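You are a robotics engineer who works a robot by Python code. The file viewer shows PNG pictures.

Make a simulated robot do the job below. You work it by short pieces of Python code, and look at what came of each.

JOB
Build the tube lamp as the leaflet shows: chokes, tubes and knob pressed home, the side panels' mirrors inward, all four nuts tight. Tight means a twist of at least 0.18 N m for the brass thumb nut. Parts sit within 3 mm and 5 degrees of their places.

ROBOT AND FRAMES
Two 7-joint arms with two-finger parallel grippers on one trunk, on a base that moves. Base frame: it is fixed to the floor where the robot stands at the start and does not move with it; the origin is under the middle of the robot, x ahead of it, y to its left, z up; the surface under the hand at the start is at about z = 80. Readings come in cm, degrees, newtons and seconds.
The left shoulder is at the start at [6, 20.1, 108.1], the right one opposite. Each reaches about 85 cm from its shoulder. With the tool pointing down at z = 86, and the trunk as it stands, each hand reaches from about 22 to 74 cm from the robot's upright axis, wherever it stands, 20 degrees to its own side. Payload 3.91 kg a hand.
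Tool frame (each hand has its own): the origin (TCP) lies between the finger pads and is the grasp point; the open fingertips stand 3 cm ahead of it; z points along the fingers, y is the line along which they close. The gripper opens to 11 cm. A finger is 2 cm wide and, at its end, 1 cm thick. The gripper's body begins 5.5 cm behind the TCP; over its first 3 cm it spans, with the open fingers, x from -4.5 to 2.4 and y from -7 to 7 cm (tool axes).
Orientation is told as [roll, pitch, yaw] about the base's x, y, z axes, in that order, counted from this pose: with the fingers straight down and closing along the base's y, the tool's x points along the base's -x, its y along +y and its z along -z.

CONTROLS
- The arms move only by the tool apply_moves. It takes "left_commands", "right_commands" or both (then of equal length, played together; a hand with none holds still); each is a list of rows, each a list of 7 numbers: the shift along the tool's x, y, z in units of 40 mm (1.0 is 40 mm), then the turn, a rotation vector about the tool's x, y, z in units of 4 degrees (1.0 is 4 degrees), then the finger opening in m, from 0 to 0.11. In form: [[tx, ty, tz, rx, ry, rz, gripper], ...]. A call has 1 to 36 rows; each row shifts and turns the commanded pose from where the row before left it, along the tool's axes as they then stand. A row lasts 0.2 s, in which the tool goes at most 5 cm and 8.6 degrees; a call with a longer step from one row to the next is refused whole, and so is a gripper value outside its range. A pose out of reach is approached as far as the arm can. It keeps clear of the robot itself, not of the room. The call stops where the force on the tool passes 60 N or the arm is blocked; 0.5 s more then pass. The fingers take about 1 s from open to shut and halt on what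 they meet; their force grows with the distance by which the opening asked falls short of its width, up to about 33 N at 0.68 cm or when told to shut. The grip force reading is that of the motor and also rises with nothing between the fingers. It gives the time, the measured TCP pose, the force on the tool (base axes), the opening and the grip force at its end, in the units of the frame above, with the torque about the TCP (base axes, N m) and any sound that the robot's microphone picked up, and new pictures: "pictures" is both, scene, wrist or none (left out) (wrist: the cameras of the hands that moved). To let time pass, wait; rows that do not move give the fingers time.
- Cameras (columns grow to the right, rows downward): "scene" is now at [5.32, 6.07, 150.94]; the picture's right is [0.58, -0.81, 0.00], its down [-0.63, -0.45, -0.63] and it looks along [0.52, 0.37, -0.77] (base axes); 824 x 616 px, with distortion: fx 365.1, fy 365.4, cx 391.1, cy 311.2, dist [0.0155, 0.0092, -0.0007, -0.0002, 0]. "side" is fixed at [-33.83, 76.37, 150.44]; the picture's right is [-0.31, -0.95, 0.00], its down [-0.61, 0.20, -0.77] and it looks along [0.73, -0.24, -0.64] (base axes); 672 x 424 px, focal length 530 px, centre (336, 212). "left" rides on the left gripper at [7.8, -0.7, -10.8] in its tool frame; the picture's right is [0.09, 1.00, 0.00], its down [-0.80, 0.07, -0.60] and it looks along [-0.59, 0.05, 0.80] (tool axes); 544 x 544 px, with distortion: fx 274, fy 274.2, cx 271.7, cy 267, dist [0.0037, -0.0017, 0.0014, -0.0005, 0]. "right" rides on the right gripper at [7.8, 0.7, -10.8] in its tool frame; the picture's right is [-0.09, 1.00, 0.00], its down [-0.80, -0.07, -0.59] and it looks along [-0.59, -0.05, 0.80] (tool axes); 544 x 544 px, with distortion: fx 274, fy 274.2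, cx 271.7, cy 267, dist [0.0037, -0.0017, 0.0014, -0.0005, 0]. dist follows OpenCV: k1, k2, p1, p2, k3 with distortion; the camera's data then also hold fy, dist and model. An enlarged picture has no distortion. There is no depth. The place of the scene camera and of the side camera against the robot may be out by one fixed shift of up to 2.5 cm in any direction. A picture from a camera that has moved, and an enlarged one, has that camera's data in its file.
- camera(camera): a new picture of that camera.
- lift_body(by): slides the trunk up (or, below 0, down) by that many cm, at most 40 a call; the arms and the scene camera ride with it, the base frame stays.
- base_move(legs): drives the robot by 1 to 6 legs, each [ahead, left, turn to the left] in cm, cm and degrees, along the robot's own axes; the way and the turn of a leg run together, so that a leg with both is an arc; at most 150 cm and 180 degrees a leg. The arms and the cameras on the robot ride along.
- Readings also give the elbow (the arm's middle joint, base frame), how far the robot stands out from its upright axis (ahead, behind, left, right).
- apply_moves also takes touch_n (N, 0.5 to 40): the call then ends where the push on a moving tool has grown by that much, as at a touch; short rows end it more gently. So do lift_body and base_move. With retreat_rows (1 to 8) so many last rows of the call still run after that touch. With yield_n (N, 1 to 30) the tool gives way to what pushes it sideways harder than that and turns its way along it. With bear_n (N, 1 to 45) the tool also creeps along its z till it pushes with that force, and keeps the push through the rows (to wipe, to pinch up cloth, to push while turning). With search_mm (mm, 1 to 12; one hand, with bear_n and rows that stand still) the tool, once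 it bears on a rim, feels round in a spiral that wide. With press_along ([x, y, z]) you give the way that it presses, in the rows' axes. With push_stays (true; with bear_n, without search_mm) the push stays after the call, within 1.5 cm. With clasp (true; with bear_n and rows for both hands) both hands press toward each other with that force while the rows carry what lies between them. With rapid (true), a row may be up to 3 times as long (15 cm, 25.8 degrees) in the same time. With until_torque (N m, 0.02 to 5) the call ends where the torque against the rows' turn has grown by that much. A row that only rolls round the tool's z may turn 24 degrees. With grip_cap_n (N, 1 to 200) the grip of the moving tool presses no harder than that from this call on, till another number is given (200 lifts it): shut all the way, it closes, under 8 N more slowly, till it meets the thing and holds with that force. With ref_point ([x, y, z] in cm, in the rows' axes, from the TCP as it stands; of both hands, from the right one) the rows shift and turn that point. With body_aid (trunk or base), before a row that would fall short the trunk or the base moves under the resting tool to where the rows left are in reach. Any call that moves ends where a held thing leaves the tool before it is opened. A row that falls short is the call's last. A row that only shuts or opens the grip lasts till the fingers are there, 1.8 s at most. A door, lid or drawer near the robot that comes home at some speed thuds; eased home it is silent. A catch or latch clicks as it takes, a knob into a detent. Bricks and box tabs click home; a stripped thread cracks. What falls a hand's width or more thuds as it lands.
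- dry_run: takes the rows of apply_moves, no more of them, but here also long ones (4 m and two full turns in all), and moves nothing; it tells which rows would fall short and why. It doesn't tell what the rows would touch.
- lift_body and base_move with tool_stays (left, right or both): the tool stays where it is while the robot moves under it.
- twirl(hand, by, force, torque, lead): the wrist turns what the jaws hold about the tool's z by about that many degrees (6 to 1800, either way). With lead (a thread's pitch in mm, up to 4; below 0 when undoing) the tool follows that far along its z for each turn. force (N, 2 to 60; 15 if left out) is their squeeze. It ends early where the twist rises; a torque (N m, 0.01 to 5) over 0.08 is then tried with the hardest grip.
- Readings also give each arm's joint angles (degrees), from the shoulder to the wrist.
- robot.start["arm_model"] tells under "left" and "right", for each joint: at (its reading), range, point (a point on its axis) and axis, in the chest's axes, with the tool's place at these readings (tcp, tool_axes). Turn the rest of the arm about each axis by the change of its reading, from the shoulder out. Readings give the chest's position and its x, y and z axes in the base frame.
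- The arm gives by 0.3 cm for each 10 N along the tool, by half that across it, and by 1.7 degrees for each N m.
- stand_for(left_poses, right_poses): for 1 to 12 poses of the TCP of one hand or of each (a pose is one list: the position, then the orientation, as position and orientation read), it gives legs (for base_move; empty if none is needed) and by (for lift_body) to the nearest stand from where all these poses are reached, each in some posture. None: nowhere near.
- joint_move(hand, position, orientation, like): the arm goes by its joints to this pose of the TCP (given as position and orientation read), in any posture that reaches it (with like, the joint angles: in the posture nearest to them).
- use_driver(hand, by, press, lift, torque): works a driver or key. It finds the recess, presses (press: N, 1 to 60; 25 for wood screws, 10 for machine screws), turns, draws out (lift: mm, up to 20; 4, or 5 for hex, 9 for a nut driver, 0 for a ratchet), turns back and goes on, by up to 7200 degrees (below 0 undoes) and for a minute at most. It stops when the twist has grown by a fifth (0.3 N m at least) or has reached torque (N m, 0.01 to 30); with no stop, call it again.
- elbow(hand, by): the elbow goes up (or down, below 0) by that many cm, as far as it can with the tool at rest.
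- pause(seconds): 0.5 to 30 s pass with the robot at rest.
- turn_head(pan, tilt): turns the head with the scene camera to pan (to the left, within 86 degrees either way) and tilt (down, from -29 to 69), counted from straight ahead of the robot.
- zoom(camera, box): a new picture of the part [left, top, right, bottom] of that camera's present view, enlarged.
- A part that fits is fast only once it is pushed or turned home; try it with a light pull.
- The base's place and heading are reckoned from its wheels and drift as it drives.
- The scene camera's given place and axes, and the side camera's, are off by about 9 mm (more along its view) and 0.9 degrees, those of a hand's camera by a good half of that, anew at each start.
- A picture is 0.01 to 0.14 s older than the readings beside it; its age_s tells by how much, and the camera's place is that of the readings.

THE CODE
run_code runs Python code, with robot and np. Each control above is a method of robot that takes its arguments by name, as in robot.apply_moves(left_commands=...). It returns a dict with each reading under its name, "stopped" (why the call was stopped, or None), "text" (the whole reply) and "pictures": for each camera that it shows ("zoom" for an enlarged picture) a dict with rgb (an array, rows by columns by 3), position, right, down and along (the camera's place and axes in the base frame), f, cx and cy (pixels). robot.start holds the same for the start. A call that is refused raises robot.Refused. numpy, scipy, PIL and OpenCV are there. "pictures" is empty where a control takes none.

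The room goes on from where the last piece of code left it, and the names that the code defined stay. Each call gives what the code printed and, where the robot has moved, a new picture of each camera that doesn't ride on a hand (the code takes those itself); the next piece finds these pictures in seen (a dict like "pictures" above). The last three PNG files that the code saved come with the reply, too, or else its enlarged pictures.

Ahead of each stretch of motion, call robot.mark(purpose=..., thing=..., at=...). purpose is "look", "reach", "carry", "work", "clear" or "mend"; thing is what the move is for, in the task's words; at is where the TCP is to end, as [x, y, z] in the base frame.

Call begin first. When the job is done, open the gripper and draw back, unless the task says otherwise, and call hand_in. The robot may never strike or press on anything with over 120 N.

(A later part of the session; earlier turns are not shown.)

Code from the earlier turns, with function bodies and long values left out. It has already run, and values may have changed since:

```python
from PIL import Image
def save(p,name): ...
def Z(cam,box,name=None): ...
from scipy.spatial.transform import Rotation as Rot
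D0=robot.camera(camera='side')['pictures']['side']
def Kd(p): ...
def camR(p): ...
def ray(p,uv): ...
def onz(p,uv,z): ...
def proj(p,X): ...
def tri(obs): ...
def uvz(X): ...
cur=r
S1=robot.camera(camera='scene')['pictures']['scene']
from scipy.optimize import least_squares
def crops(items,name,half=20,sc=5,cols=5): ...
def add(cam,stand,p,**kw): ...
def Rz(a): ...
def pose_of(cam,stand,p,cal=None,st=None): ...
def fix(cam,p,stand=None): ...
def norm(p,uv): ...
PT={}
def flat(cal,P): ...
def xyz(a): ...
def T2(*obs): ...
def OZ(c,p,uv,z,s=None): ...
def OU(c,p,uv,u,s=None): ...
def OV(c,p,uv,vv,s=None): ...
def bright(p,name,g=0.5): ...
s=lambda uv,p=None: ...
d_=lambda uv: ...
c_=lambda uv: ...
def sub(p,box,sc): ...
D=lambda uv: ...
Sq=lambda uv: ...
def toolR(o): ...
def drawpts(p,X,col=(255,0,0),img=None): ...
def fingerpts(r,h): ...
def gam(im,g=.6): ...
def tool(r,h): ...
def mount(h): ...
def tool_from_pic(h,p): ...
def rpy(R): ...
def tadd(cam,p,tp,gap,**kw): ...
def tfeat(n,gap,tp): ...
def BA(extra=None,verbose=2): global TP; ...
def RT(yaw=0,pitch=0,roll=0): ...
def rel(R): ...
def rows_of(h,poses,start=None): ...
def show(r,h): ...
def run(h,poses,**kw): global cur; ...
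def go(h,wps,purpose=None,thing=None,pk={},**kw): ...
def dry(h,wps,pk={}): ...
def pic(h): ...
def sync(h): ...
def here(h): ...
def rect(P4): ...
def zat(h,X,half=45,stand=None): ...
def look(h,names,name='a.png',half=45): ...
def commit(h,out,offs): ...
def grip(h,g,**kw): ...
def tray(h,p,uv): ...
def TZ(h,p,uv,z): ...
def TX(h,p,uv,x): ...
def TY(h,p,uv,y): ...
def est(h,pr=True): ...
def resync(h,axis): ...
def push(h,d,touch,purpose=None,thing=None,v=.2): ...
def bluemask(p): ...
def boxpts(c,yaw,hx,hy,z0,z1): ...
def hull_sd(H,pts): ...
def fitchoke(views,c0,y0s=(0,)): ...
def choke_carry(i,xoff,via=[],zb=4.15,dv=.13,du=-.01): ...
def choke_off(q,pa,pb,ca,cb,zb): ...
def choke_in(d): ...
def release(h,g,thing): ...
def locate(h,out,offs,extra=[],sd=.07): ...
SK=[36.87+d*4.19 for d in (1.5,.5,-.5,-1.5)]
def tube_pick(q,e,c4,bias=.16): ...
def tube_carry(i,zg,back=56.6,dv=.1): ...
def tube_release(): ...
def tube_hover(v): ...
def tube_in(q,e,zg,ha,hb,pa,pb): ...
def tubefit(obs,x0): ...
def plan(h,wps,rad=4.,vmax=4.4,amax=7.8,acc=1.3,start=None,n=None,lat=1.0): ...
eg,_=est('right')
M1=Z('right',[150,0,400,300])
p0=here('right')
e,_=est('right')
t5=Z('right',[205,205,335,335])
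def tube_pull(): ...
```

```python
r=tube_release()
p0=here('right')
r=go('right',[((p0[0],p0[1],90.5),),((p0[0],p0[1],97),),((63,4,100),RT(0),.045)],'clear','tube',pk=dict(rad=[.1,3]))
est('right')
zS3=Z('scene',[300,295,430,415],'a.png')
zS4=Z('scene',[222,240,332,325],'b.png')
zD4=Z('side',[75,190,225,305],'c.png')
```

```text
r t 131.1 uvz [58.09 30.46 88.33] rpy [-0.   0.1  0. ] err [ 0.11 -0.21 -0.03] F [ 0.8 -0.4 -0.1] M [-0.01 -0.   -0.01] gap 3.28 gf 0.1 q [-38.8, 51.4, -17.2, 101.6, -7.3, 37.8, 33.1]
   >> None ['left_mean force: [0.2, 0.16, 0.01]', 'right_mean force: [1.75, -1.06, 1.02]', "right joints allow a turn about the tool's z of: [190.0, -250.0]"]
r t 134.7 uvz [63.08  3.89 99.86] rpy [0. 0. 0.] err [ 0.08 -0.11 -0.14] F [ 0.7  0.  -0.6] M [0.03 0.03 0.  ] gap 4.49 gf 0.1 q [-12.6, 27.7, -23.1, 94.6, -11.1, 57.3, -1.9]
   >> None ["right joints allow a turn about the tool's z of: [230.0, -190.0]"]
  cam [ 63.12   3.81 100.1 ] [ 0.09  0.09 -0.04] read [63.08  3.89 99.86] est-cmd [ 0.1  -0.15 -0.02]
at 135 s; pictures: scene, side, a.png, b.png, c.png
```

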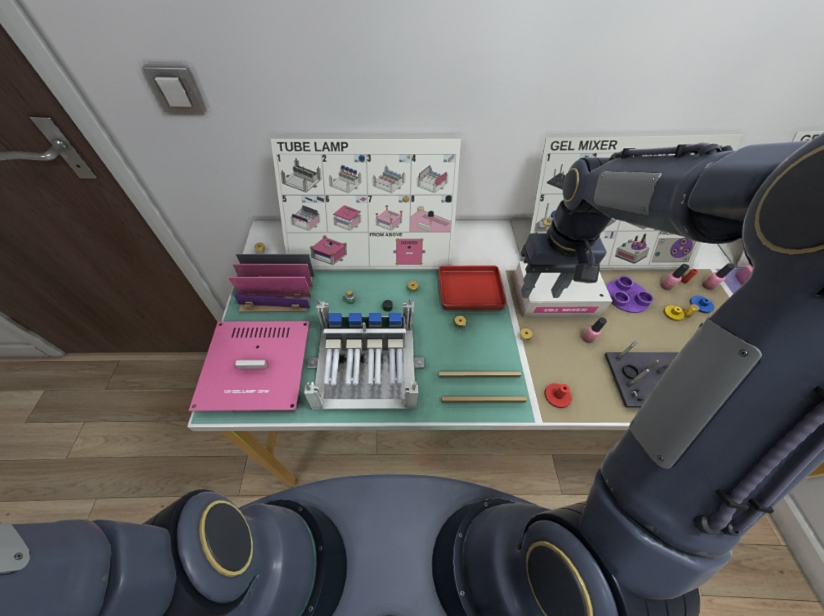

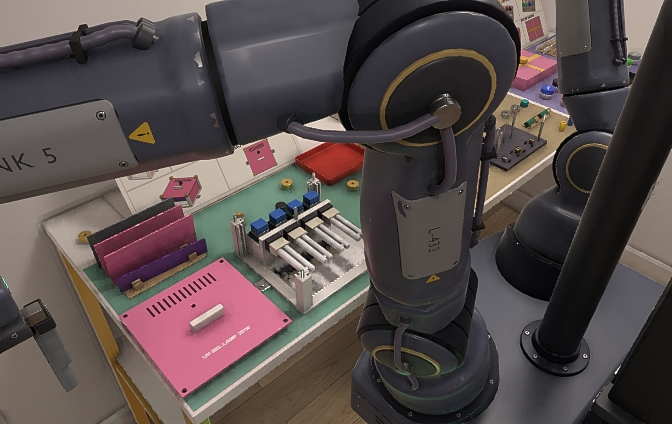

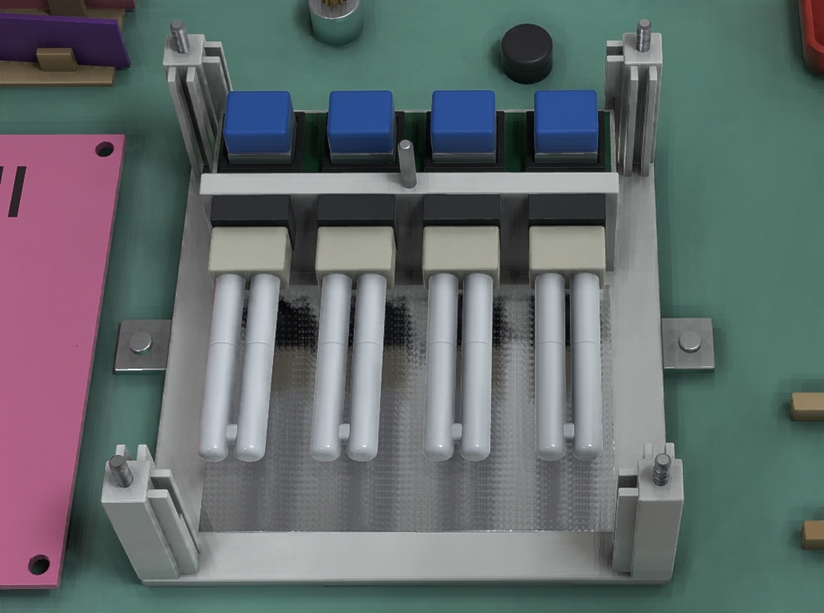

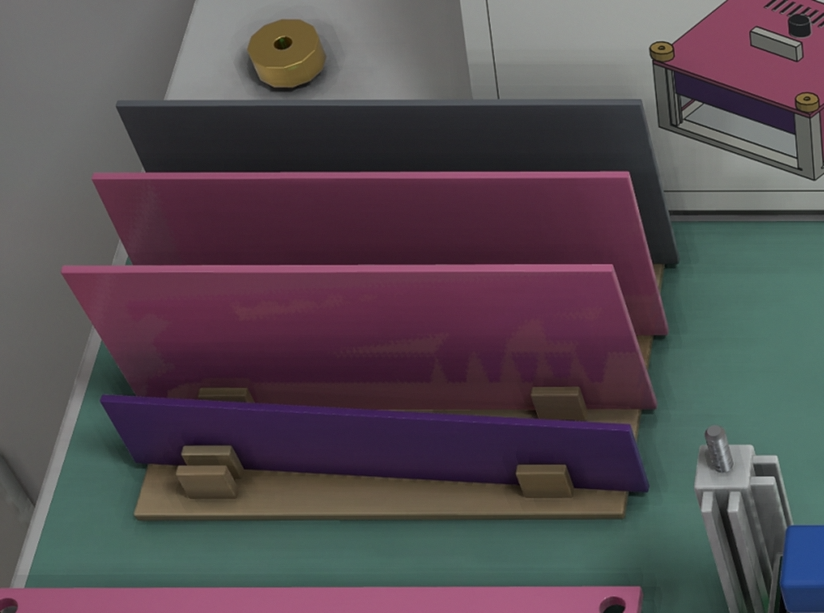

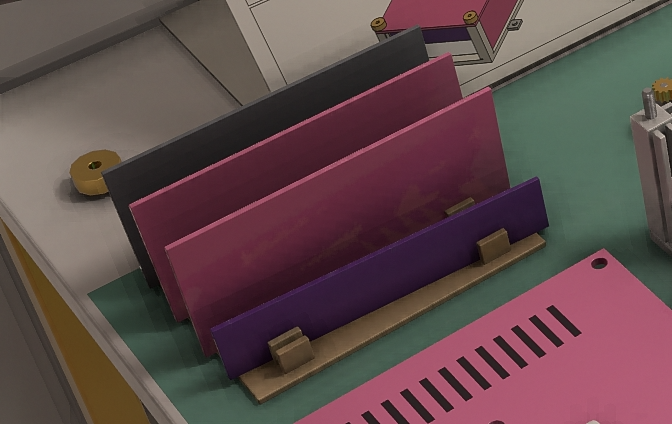

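```python
PN={}
for n,a,b in [('puL',(101,399),(217,333)),('puR',(631,427),(541,181)),('p1L',(62,273),(169,252)),('p1R',(613,271),(493,91)),('p2L',(93,179),(134,209)),('p2R',(630,177),(452,58)),('dkL',(117,106),(108,175)),('dkR',(642,105),(421,31)),('puRb',(648,492),(549,226)),('nut4',(283,43),(94,164)),('rackFL',(135,519),(259,404)),('clip',(517,466),(480,241))]:
    PN[n],e=T2(('scene',1,zS4,a),('side',1,zD4,b));print(n,PN[n],e)
print('bottoms',OU('scene',zS4,(657,410),PN['p1R'][0]),OU('scene',zS4,(668,336),PN['p2R'][0]),OU('scene',zS4,(678,265),PN['dkR'][0]))
print('thick',OZ('scene',zS4,(300,265),PN['p1R'][2]),OZ('scene',zS4,(300,272),PN['p1R'][2]))
print('leaflet top left',T2(('scene',1,S1,(271,139)),('side',0,D0,(72,93))),'leaflet bottom',OZ('scene',zS4,(750,219),80))
q=sub(M1,[30,40,210,190],4);save(q,'a.png');qM1=q
qP=sub(zS3,[590,10,690,190],4);save(qP,'b.png')
qP2=sub(zS3,[590,430,700,590],4);save(qP2,'c.png')
```

```text
puL [73.12 67.58 83.69] [0.08, 0.08]
puR [72.12 50.56 83.45] [0.08, 0.08]
p1L [75.02 67.85 87.75] [0.01, 0.01]
p1R [75.07 50.72 87.71] [0.02, 0.02]
p2L [78.89 67.81 87.8 ] [0.02, 0.02]
p2R [79.15 50.74 87.5 ] [0.05, 0.05]
dkL [81.96 67.73 87.91] [0.04, 0.04]
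dkR [82.32 50.76 87.49] [0.05, 0.05]
puRb [71.99 50.62 80.27] [0.04, 0.04]
nut4 [91.61 66.28 81.3 ] [0.08, 0.08]
rackFL [71.15 67.32 80.02] [0.04, 0.04]
clip [71.85 54.53 81.88] [0.02, 0.02]
bottoms [75.07 50.63 80.6 ] [79.15 50.95 79.45] [82.32 50.97 79.51]
thick [75.38 60.54 87.71] [75.09 60.48 87.71]
leaflet top left (array([ 99.2 ,  57.83, 106.15]), [0.0, 0.0]) leaflet bottom [84.03 48.53 80.  ]
at 135 s; pictures: a.png, b.png, c.png
```

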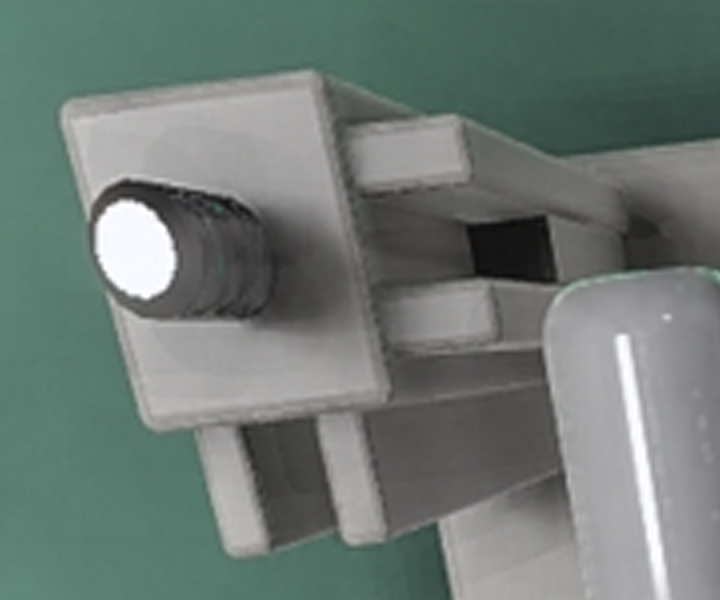

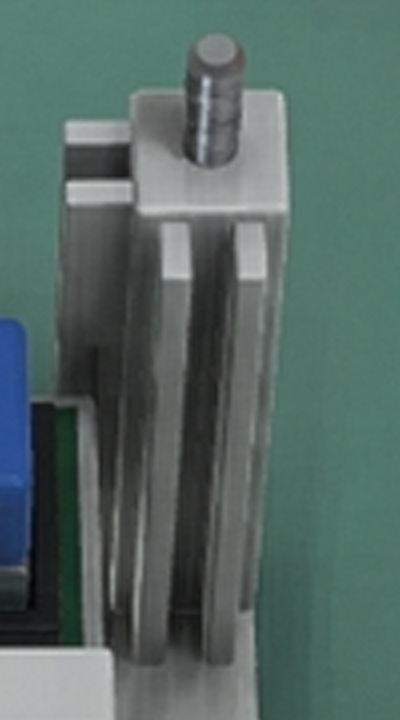

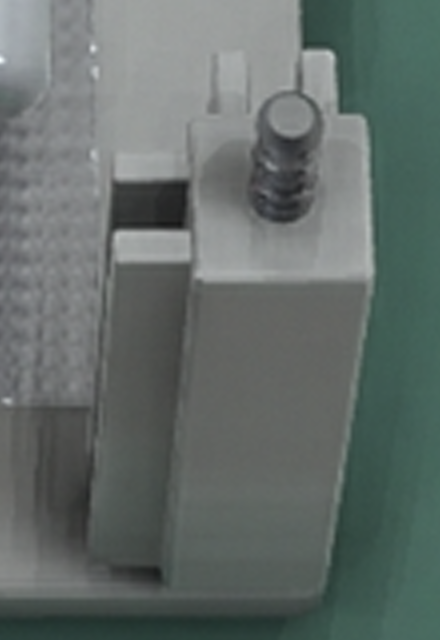

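```python
m=lambda uv:('right',1,qM1,uv); k2=lambda uv:('scene',1,qP2,uv)
for n,a,b in [('stud',(135,248),(289,115)),('post front-right',(62,102),(373,279)),('post front-left',(323,70),(191,279)),('post back-left',(390,404),(191,119)),('post back-right',(145,432),(366,115)),('front rail outer end',(465,115),(113,261)),('front rail inner end',(472,180),(113,231)),('front rail2 inner',(492,281),(113,182)),('side rail L inner',(346,547),(246,50)),('side rail R inner',(268,552),(303,48))]:
    print(n,T2(m(a),k2(b)))
zD5=Z('side',[220,200,330,320],'a.png')
print('BR groove',OZ('scene',qP,(190,250),87.9),OZ('scene',qP,(236,250),87.9),OZ('scene',qP,(66,145),87.9),OZ('scene',qP,(66,180),87.9),'foot',OU('scene',qP,(165,665),65.7))
```

```text
stud (array([48.14, 27.44, 90.12]), [0.02, 0.02])
post front-right (array([47.37, 26.65, 88.32]), [0.04, 0.04])
post front-left (array([47.36, 28.23, 88.4 ]), [0.01, 0.01])
post back-left (array([48.93, 28.18, 88.27]), [0.01, 0.01])
post back-right (array([48.93, 26.63, 88.3 ]), [0.02, 0.02])
front rail outer end (array([47.62, 28.92, 88.19]), [0.03, 0.03])
front rail inner end (array([47.91, 28.91, 88.18]), [0.02, 0.02])
front rail2 inner (array([48.39, 28.9 , 88.13]), [0.03, 0.03])
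side rail L inner (array([49.65, 27.66, 88.12]), [0.02, 0.02])
side rail R inner (array([49.63, 27.16, 88.18]), [0.03, 0.03])
BR groove [66.15 27.61 87.9 ] [66.15 27.14 87.9 ] [67.5  28.86 87.9 ] [67.05 28.87 87.9 ] foot [65.7  27.61 80.6 ]
at 135 s; pictures: a.png
```

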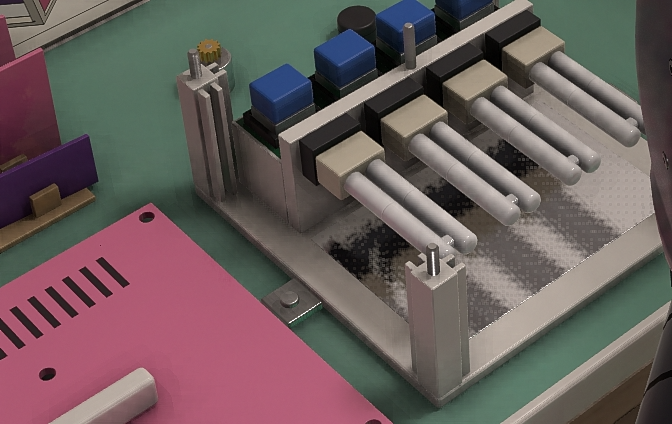

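```python
wp=[((75.2,59.3,101),RT(90),.02),((75.2,59.3,92.5),)]
t=robot.dry_run(left_commands=rows_of('left',plan('left',wp)))['text'];print(t)
if 'every row' in t:
    r=go('left',wp,'reach','side panel')
    e,_=est('left');save(pic('left'),'a.png');P1=Z('left',[150,0,400,290]);Image.fromarray(gam(P1['rgb'],.8)).save('b.png')
    lk=look('left',['sBL','sFL','shaft','lidBR','motor','knob','tabL','sBR','nut1','nut2'],'c.png')
```

```text
every row is in reach
l t 139.5 uvz [74.99 59.22 92.48] rpy [ 0.   0.  89.8] err [-0.21 -0.08 -0.02] F [ 0.7 -0.3  0.1] M [ 0.   -0.04 -0.01] gap 2.0 gf 0.1 q [-1.5, 51.0, -12.9, 67.0, -11.4, 60.8, 88.6]
   >> None ["left joints allow a turn about the tool's z of: [280.0, -110.0]"]
  cam [74.98 59.32 92.55] [ 0.05  0.02 89.91] read [74.99 59.22 92.48] est-cmd [-0.22 -0.03  0.01]
at 140 s; pictures: scene, side, a.png, b.png, c.png
```

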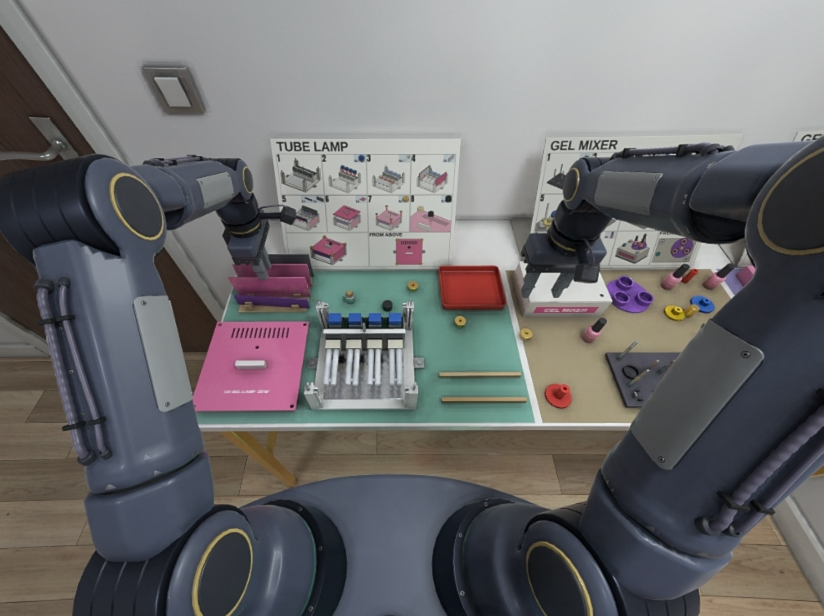

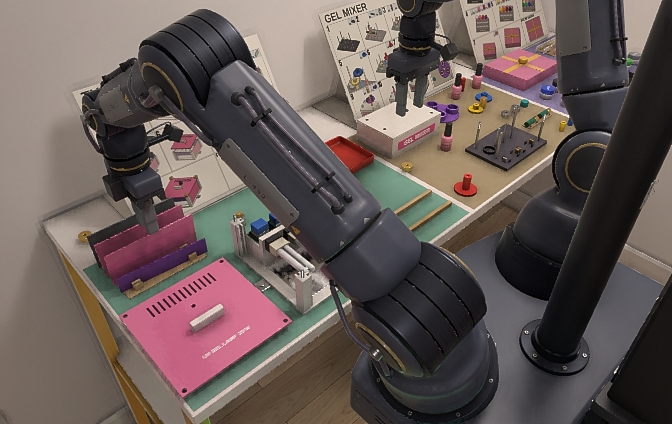

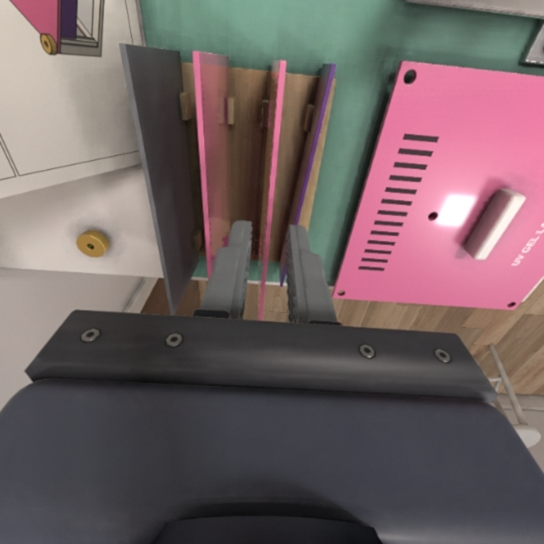

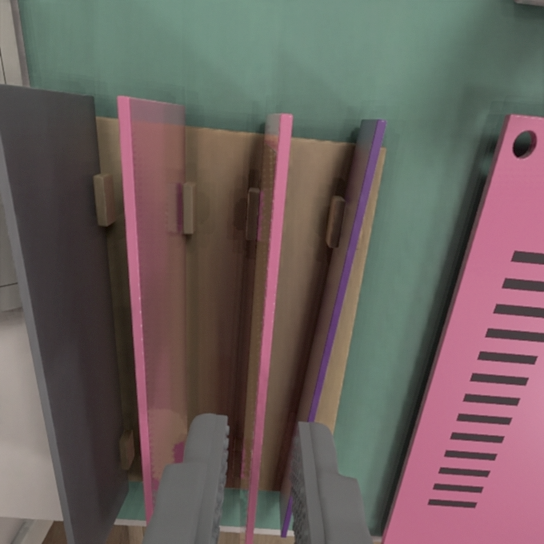

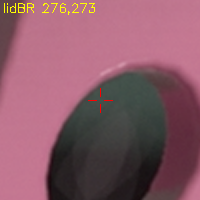

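```python
zSl=Z('scene',[190,315,315,415],'a.png'); zDl=Z('side',[110,250,300,400],'b.png')
H=pic('left');out=[]
for n,uv in dict(lidBR=(410,76),lidBL=(341,293),lidC=(433,216),lidFL=(511,304),nut4=(90,241)).items():
    x0=int(min(max(uv[0]-45,0),454));q=Z('left',[x0,uv[1]-45,x0+90,uv[1]+45]);o,v=ray(H,uv);out.append((n,q,tuple(proj(q,o+20*v)[0])))
lk=out;crops([(a,dict(b,rgb=gam(b['rgb'],.8)),c) for a,b,c in out],'c.png',half=50,sc=2,cols=5)
```

```text
at 140 s; pictures: a.png, b.png, c.png
```

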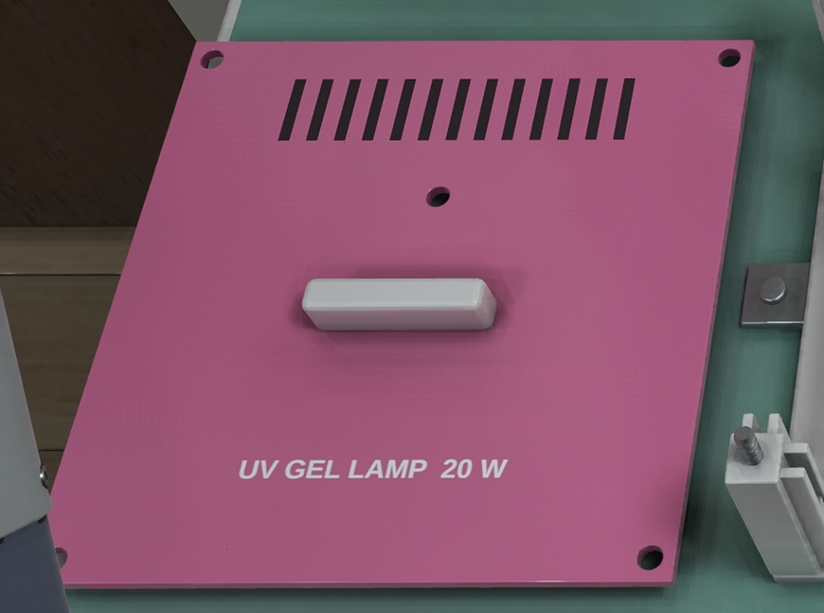

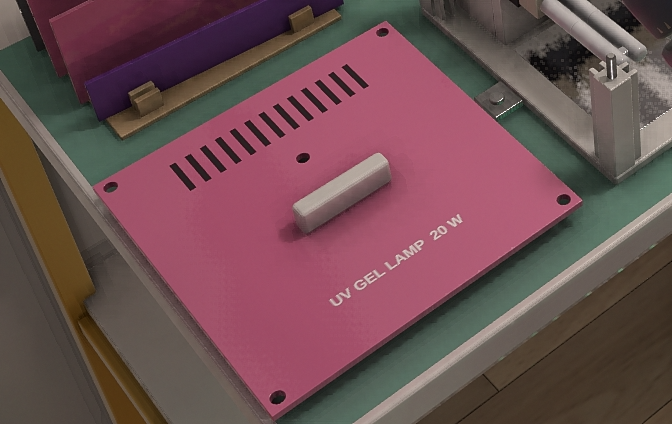

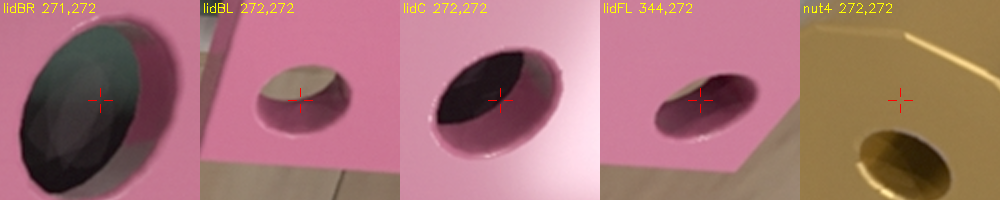

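```python
commit('left',lk,[(100,108),(103,100),(97,103),(106,107),(104,165)])
add('scene',1,zSl,lidBL=(212,59),lidBR=(729,58),lidC=(437.5,196.5),lidFR=(650,557),tabL=(772,289),sFL=(743,436))
add('side',1,zDl,lidBL=(110.5,187),lidBR=(382.5,32),lidC=(303,157.5),lidFR=(563.5,199.5),lidFL=(277.5,397.5))
add('scene',1,zS4,nut4=(283,43));add('side',1,zD4,nut4=(94.5,164.5))
def flat(cal,P):
    o=[]
    for grp in (['sFL','sFR','sBL','sBR'],['tabL','tabR'],['wallL','wallR'],['nut1','nut2','nut3']):
        z=np.array([P[n][2] for n in grp if n in P]); o.append((z-z.mean())/.03)
    return np.concatenate(o)
BA(flat,2)
```

```text
scene [-0.12 -0.39  0.09  1.07  0.07  0.24] +- [0.21 0.29 0.39 0.08 0.07 0.06]
side [ 0.57  0.18 -0.44  0.17 -0.16 -0.19] +- [0.24 0.36 0.35 0.1  0.09 0.08]
left [ 0.19 -0.23 -0.38 -0.08 -0.05 -0.16] +- [0.01 0.06 0.11 0.09 0.06 0.05]
right [ 0.19  0.07 -0.15  0.14 -0.19  0.47] +- [0.01 0.06 0.11 0.09 0.05 0.05]
shift [-0.61 -0.5   0.71] +- [0.2  0.2  0.44]
tp [ 2.37 -6.43  4.6   2.53  0.97  3.02  0.11] +- [0.06 0.12 0.04 0.02 0.01 0.09 0.03]
{0: array([ 0.24, -0.21,  0.58]), 1: array([0., 0., 0.])}
scene 0 14 rms 0.55 max wallR 1.1 [ 0.   -0.    0.03  0.02  0.01  0.01]
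side 0 15 rms 0.51 max wallL 1.2 [-0.01  0.   -0.   -0.    0.   -0.01]
left 0 13 rms 0.6 max tabR 1.5 [-0.   -0.   -0.03 -0.01  0.04 -0.  ]
scene 1 13 rms 0.56 max sBR 1.1 [ 0.    0.02  0.    0.02 -0.01 -0.  ]
right 1 9 rms 0.58 max shaft 1.7 [ 0.   -0.03  0.   -0.   -0.01 -0.03]
right 1 4 rms 0.6 max sFR 1.1 [ 0.   -0.03  0.   -0.   -0.01 -0.03]
right 1 2 rms 0.61 max nut3 0.7 [ 0.   -0.03  0.   -0.   -0.01 -0.03]
scene 1 2 rms 0.46 max nut3 0.7 [ 0.    0.02  0.    0.02 -0.01 -0.  ]
scene 1 2 rms 0.35 max lidBL 0.5 [ 0.    0.02  0.    0.02 -0.01 -0.  ]
right 1 1 rms 0.51 max lidBL 0.7 [ 0.   -0.03  0.   -0.   -0.01 -0.03]
right 1 1 rms 0.33 max tabR 0.5 [-0.04  0.03 -0.06  0.02 -0.   -0.02]
right 1 1 rms 0.21 max nut3 0.2 [-0.04  0.03 -0.06  0.02 -0.   -0.02]
right 1 1 rms 0.41 max motor 0.5 [-0.04  0.03 -0.06  0.02 -0.   -0.02]
right 1 1 rms 0.56 max tabR 0.8 [-0.1  -0.02  0.03  0.02  0.02  0.04]
right 1 1 rms 0.11 max tabL 0.2 [-0.1  -0.02  0.03  0.02  0.02  0.04]
right 1 1 rms 0.52 max shaft 0.7 [-0.1  -0.02  0.03  0.02  0.02  0.04]
right 1 1 rms 0.13 max sBR 0.1 [-0.1  -0.02  0.03  0.02  0.02  0.04]
right 1 1 rms 0.33 max lidBR 0.5 [-0.1  -0.02  0.03  0.02  0.02  0.04]
right 1 1 rms 0.21 max nut1 0.3 [-0.1  -0.02  0.03  0.02  0.02  0.04]
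right 1 1 rms 0.17 max motor 0.2 [-0.1  -0.02  0.03  0.02  0.02  0.04]
scene 1 9 rms 1.18 max p1FR 2.5 [ 0.    0.02  0.    0.02 -0.01 -0.  ]
side 1 5 rms 1.02 max p1BR 1.7 [ 0.   -0.01  0.    0.   -0.    0.01]
right 1 4 rms 1.59 max p4BR 3.4 [ 0.   -0.03  0.   -0.   -0.01 -0.03]
right 1 3 rms 0.37 max p1BL 0.4 [ 0.   -0.03  0.   -0.   -0.01 -0.03]
right 1 4 rms 0.92 max p4BR 1.6 [-0.1  -0.02  0.03  0.02  0.02  0.04]
right 1 2 rms 1.63 max p1FR 3.0 [-0.1  -0.02  0.03  0.02  0.02  0.04]
left 1 1 rms 0.15 max lidBR 0.2 [ 0.08 -0.03 -0.01  0.02 -0.01  0.02]
left 1 1 rms 0.21 max lidBL 0.2 [ 0.08 -0.03 -0.01  0.02 -0.01  0.02]
left 1 1 rms 0.07 max lidC 0.1 [ 0.08 -0.03 -0.01  0.02 -0.01  0.02]
left 1 1 rms 0.13 max lidFL 0.2 [ 0.08 -0.03 -0.01  0.02 -0.01  0.02]
left 1 1 rms 0.11 max nut4 0.1 [ 0.08 -0.03 -0.01  0.02 -0.01  0.02]
scene 1 6 rms 0.63 max sFL 1.9 [ 0.04  0.02  0.03  0.02 -0.01 -0.01]
side 1 5 rms 0.29 max lidFL 0.6 [ 0.   -0.01  0.    0.   -0.    0.01]
scene 1 1 rms 0.1 max nut4 0.1 [ 0.01  0.01  0.02  0.03 -0.02  0.01]
side 1 1 rms 0.08 max nut4 0.1 [ 0.   -0.01  0.    0.   -0.    0.01]
tool [-0.   0.1  0.2  0.1  0.  -0.1 -0.2 -0.1  0.2  0.   0.1 -0.   0.2 -0.   0.3  0.2 -0.2 -0.8 -0.1  0.1 -0.1  0.5  0.4  0.7 -0.1  0.1 -0.3  0.2 -0.6  0.4 -0.4
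 -0.9 -0.2  0.2  0.3  0.3  0.3  0.3  0.3  0.7 -0.3  0.3]
sFL [48.1  46.38 90.18] [0.06 0.04 0.13]
sFR [48.11 27.4  90.18] [0.05 0.05 0.13]
sBL [67.09 46.39 90.17] [0.05 0.05 0.13]
sBR [67.05 27.42 90.19] [0.05 0.04 0.13]
shaft [61.28 36.9  90.12] [0.05 0.04 0.13]
tabL [57.58 48.38 80.8 ] [0.05 0.04 0.13]
tabR [57.57 25.42 80.81] [0.05 0.05 0.13]
knob [72.32 32.29 81.65] [0.07 0.05 0.14]
motor [74.55 41.2  83.09] [0.06 0.05 0.13]
wallL [60.79 45.24 87.27] [0.05 0.05 0.13]
wallR [60.83 28.55 87.26] [0.06 0.05 0.13]
lidBR [66.54 50.89 81.73] [0.05 0.05 0.13]
lidFR [47.59 50.88 81.76] [0.06 0.05 0.14]
nut1 [78.11 26.06 81.42] [0.07 0.05 0.14]
nut2 [67.67 15.64 81.43] [0.07 0.06 0.14]
nut3 [64.31  1.33 81.42] [0.08 0.08 0.14]
lidBL [66.54 69.86 81.74] [0.06 0.07 0.13]
nut4 [91.5  66.37 81.47] [0.07 0.1  0.15]
p4BL [65.7  32.25 85.86] [0.05 0.04 0.13]
p4BR [65.74 28.97 85.8 ] [0.06 0.04 0.13]
p4FL [62.88 32.24 85.82] [0.05 0.04 0.13]
p4FR [62.88 28.99 85.84] [0.05 0.04 0.13]
p1BL [65.7  44.86 85.8 ] [0.05 0.04 0.13]
p1BR [65.71 41.56 85.79] [0.05 0.04 0.13]
p1FR [62.88 41.53 85.74] [0.05 0.04 0.14]
p1FL [62.83 44.81 85.9 ] [0.06 0.05 0.15]
lidC [60.75 60.38 81.75] [0.06 0.05 0.13]
lidFL [47.56 69.85 81.73] [0.08 0.06 0.14]
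at 140 s; pictures: none, as the robot has not moved
```

```python
LC=np.array([57.59,36.90]);HS=9.49
Pa=Z('left',[180,30,345,130]);Pb=Z('left',[225,215,315,320])
Image.fromarray(gam(Pa['rgb'],.8)).save('a.png');Image.fromarray(gam(Pb['rgb'],.8)).save('b.png')
```

```text
at 140 s; pictures: a.png, b.png
```

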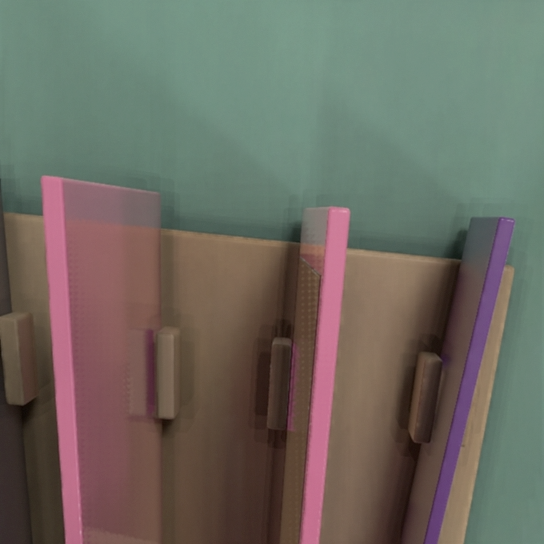

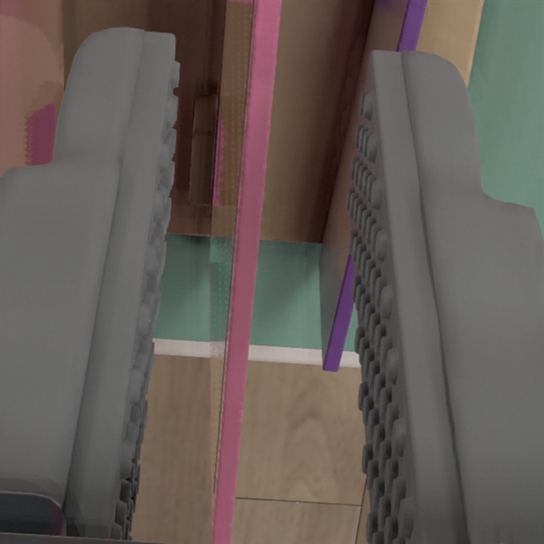

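```python
for n,a,b,c in [('p1R',(613,271),(493,91),(350,209)),('p2R',(630,177),(452,58),(62,178)),('puR',(631,427),(541,181),(515,219)),('p1Rb',(657,410),None,(314,209)),('p2Rb',(668,336),None,(160,192)),('puRb',(648,492),(549,226),None)]:
    ob=[('scene',1,zS4,a)]+([('side',1,zD4,b)] if b else [])+([('left',1,Pa,c)] if c else [])
    print(n,T2(*ob))
print('dkR',T2(('scene',1,zS4,(642,105)),('side',1,zD4,(421,31)),('left',1,H,(125,44))),'b',T2(('scene',1,zS4,(678,265)),('left',1,P1,(95,96))))
for n,a,b in [('puL',(101,399),(217,333)),('p1L',(62,273),(169,252)),('p2L',(93,179),(134,209)),('dkL',(117,106),(108,175))]: print(n,T2(('scene',1,zS4,a),('side',1,zD4,b)))
zt=87.88
print([OZ('left',Pa,uv,zt) for uv in [(329,207),(350,209),(301,540),(321,540)]],[OZ('left',Pb,uv,zt) for uv in [(214,540),(235,540)]],'bottom back',OZ('left',Pa,(303,208),80.5))
print('p2',[OZ('left',Pa,uv,zt) for uv in [(41,176),(62,178),(65,540),(83,540)]],OZ('left',Pa,(160,192),80.5))
```

```text
p1R (array([74.89, 50.82, 87.89]), [0.08, 0.06, 0.1])
p2R (array([78.9 , 50.84, 87.74]), [0.12, 0.06, 0.09])
puR (array([71.84, 50.66, 83.74]), [0.15, 0.1, 0.1])
p1Rb (array([75.32, 50.86, 80.24]), [0.05, 0.05])
p2Rb (array([78.48, 50.86, 80.28]), [0.04, 0.04])
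puRb (array([71.87, 50.66, 80.4 ]), [0.03, 0.03])
dkR (array([82.17, 50.85, 87.64]), [0.09, 0.08, 0.09]) b (array([81.66, 50.89, 80.27]), [0.04, 0.04])
puL (array([72.99, 67.63, 83.82]), [0.1, 0.1])
p1L (array([74.89, 67.9 , 87.89]), [0.03, 0.03])
p2L (array([78.76, 67.86, 87.94]), [0.04, 0.04])
dkL (array([81.83, 67.79, 88.04]), [0.06, 0.06])
[array([75.17, 50.92, 87.88]), array([74.87, 50.92, 87.88]), array([75.16, 55.4 , 87.88]), array([74.83, 55.37, 87.88])] [array([75.1 , 68.08, 87.88]), array([74.77, 68.05, 87.88])] bottom back [75.53 50.9  80.5 ]
p2 [array([79.11, 50.93, 87.88]), array([78.82, 50.93, 87.88]), array([79.11, 55.74, 87.88]), array([78.81, 55.72, 87.88])] [78.43 50.9  80.5 ]
at 140 s; pictures: none, as the robot has not moved
```

```python
r=go('left',[((75.42,59.48,91),RT(90)),((75.42,59.48,88.8),)],'reach','side panel',pk=dict(rad=1))
r=grip('left',0.)
eg,_=est('left')
p0=here('left')
r=go('left',[((p0[0],p0[1],101.2),),((57.59+.15,46.39+.03,101.2),RT(0)),((57.59+.15,46.39+.03,97.4),)],'carry','side panel',pk=dict(rad=[1.8,1.5],vmax=3.5,amax=7.5))
e,_=est('left');save(pic('left'),'a.png');Pa=Z('left',[240,0,330,90]);Image.fromarray(gam(Pa['rgb'],.8)).save('b.png')
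zD6=Z('side',[215,150,335,300],'c.png')
```

```text
l t 140.6 uvz [75.32 59.39 88.82] rpy [ 0.1  0.  89.8] err [-0.1  -0.09  0.02] F [ 0.2 -0.4 -0.1] M [ 0.02 -0.01  0.01] gap 2.0 gf 0.0 q [0.0, 54.6, -13.0, 67.0, -11.1, 56.8, 88.3]
   >> None ["left joints allow a turn about the tool's z of: [280.0, -110.0]"]
l t 141.3 uvz [75.42 59.37 88.79] rpy [ 0.   0.  89.9] err [-0.   -0.11 -0.01] F [ 0.7 -0.3  1.1] M [ 0.   -0.09  0.02] gap 0.17 gf 33.2 q [0.0, 54.8, -13.0, 66.7, -11.1, 57.0, 88.3]
   >> None ['left_mean force: [0.33, 0.4, 0.03]', 'right_mean force: [0.14, -0.06, -0.08]', "left joints allow a turn about the tool's z of: [280.0, -110.0]"]
  cam [75.31 59.44 88.86] [-0.08  0.   89.89] read [75.42 59.37 88.79] est-cmd [-0.05 -0.07  0.02]
l t 145.9 uvz [57.52 46.23 97.28] rpy [-0.   0.1  0. ] err [-0.22 -0.19 -0.12] F [-0.9 -1.2  0.4] M [-0.02 -0.    0.01] gap 0.17 gf 32.4 q [-9.8, 27.7, 5.0, 108.9, -28.0, 52.2, 33.3]
   >> None ["left joints allow a turn about the tool's z of: [230.0, -220.0]"]
  cam [57.43 46.16 97.46] [0.05 0.1  0.2 ] read [57.52 46.23 97.28] est-cmd [-0.27 -0.23 -0.03]
at 146 s; pictures: scene, side, a.png, b.png, c.png
```

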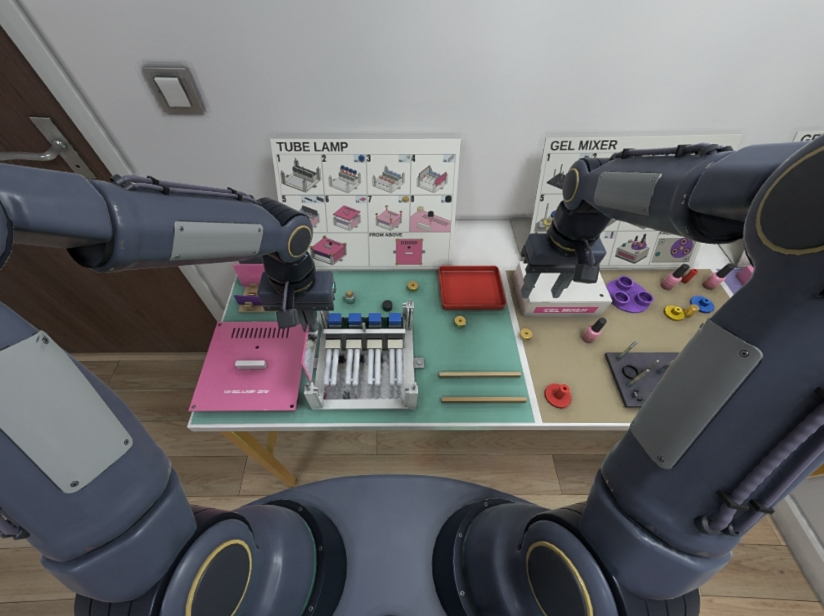

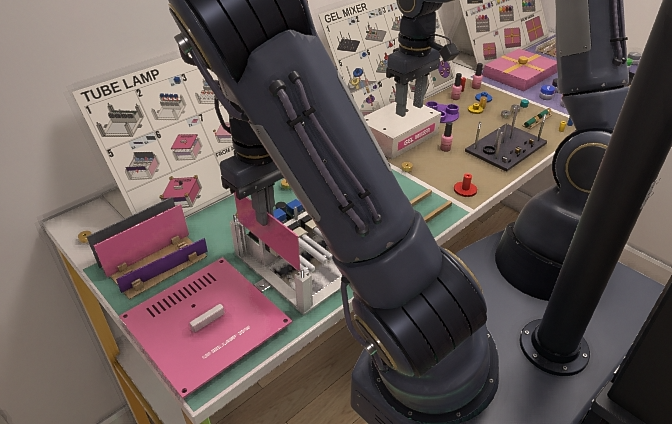

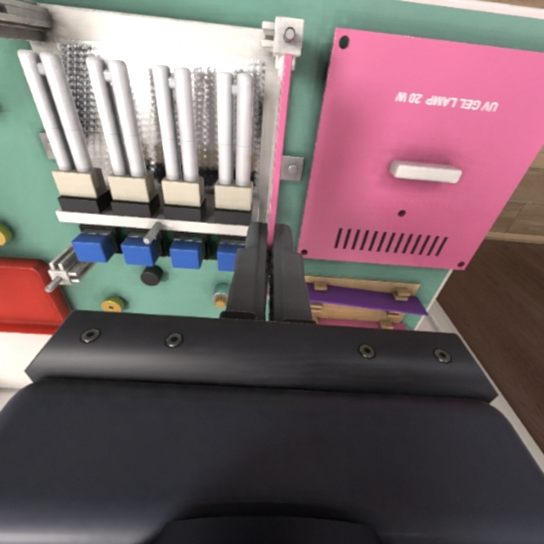

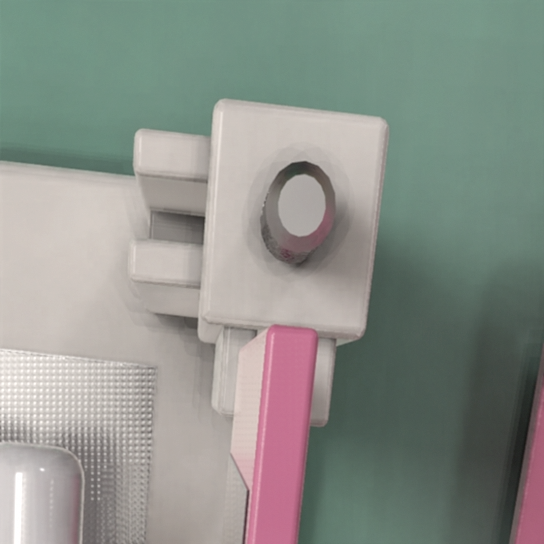

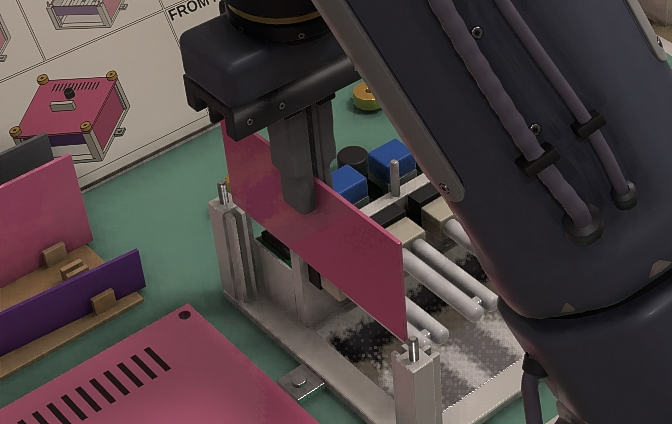

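```python
def sidefit(q,e,post4,top2,bot,zb,zt,side):
    zp=e[2]-88.40
    c=rect([TZ('left',q,uv,zp) for uv in post4]);T=[TZ('left',q,uv,zt) for uv in top2];Bt=TZ('left',q,bot,zb)
    print('post',c,'top',T,'bottom corner',Bt)
    return c,T,Bt
c,T,Bt=sidefit(Pa,e,[(214,98),(388,118),(366,338),(198,318)],[(272,324),(318,329)],(240,348),8.35,.95,1)
print('stud',TZ('left',Pa,(303,205),e[2]-90.18))
lk=look('left',['shaft','sBR','tabL','lidC','lidFR','knob'],'a.png')
zS5=Z('scene',[290,290,350,410],'b.png')
zR5=Z('right',[440,150,544,300],'c.png')
```

```text
post (array([9.54, 0.24, 8.97]), np.float64(1.59), np.float64(90.0), np.float64(1.56), np.float64(179.3)) top [array([ 8.56, -0.12,  0.95]), array([8.56, 0.14, 0.95])] bottom corner [ 8.56 -0.15  8.35]
stud [9.54 0.25 7.19]
at 146 s; pictures: a.png, b.png, c.png
```

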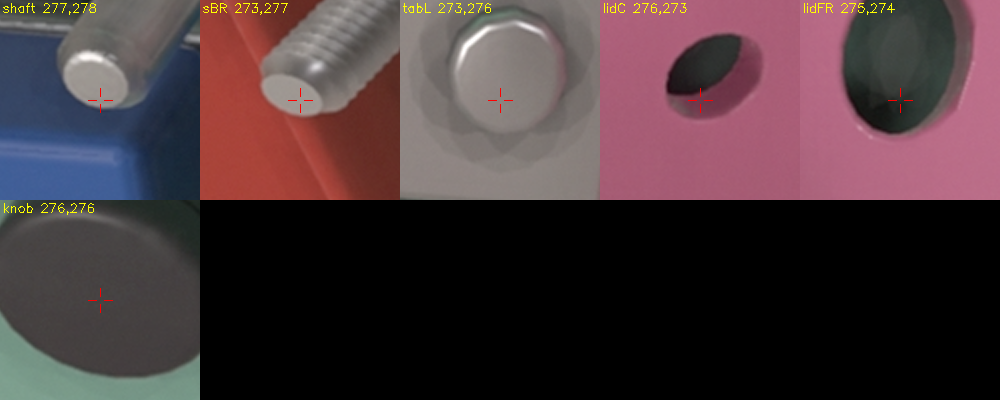

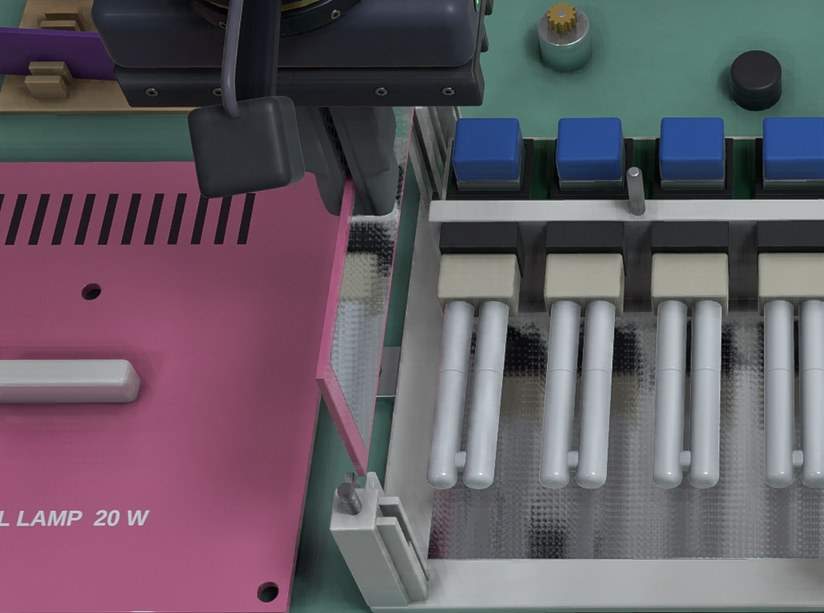

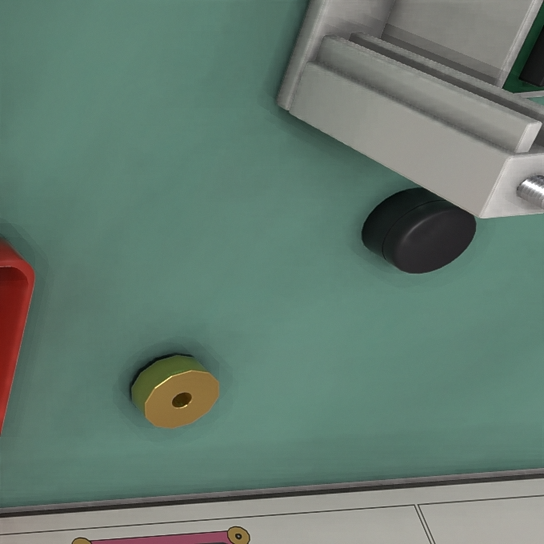

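```python
def locate6(h,out,offs,extra=[],sd=.08,sa=.12):
    ob=[(PT[n],fix(h,q),np.array([uv[0]+(d[0]-100)/2,uv[1]+(d[1]-100)/2])) for (n,q,uv),d in zip(out,offs) if d is not None]+[(PT[n],fix(h,q),np.array(uv,float)) for n,q,uv in extra]
    P,R=tool_from_pic(h,out[0][1] if out else extra[0][1]);Pr=tool(cur,h)[0]
    def res(x):
        o=[];Q=Rot.from_rotvec(np.radians(x[3:])).as_matrix()
        for X,q,uv in ob:
            c=np.array(q['position']);o.append((proj(q,P+Q.T@(X-P-x[:3]))[0]-uv)*np.linalg.norm(X-c)/q['f']/.02)
        return np.r_[np.concatenate(o),x[:3]/sd,(P+x[:3]-Pr)/sd,x[3:]/sa]
    so=least_squares(res,np.zeros(6),x_scale=.1,jac=lambda x:np.array([(res(x+d)-res(x-d))/2e-3 for d in np.eye(6)*1e-3]).T)
    Rn=Rot.from_rotvec(np.radians(so.x[3:])).as_matrix()@R
    print('  true',uvz(P+so.x[:3]),rel(Rn),'res',so.fun[:2*len(ob)].round(1));return P+so.x[:3],Rn
Pt,Rt=locate6('left',lk,[(95,78),(93,94),(108,75),(115,77),(109,52),None],[('sFL',Pa,(303,205))])
for n in ('sFL','sBL'): print(n,Rt.T@(PT[n]-Pt))
```

```text
true [57.64 46.12 97.39] [0.11 0.08 0.04] res [ 0.5  1.3 -0.8 -1.2 -0.7  0.1  0.7 -0.5  0.4  0.  -0.5  1.1]
sFL [9.52 0.25 7.22]
sBL [-9.46  0.24  7.21]
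at 146 s; pictures: none, as the robot has not moved
```

```python
p0=here('left');d=np.array([-.03,.245,0])
r=go('left',[(p0+d+[0,0,-.15],),((p0[0]+d[0],p0[1]+d[1],88.5),)],'carry','side panel',pk=dict(rad=.05,vmax=.5,acc=.25,lat=.3),touch_n=4)
if r['stopped']: resync('left',[0,0,1])
e,_=est('left');Pa=Z('left',[240,0,330,90]);Image.fromarray(gam(Pa['rgb'],.8)).save('b.png')
zD6=Z('side',[215,170,335,320],'c.png')
```

```text
l t 150.3 uvz [57.46 46.52 89.2 ] rpy [0.1 0.1 0.1] err [-0.25 -0.14  0.7 ] F [0.2 0.7 0.4] M [ 0.   -0.04  0.  ] gap 0.17 gf 33.7 q [-8.9, 37.9, 0.3, 112.0, -33.5, 38.4, 37.0]
   >> stopped in row 20 (left hand): the force on the tool changed by as much as was asked; the commanded pose now lies on the row's line, as far along as the tool got ["left joints allow a turn about the tool's z of: [230.0, -220.0]", "stopped in row 20 (left hand): the force on the tool changed by as much as was asked; the commanded pose now lies on the row's line, as far along as the tool got"]
  cam [57.38 46.51 89.22] [0.09 0.14 0.16] read [57.46 46.52 89.2 ] est-cmd [-0.29 -0.15  0.  ]
at 150 s; pictures: scene, side, b.png, c.png
```

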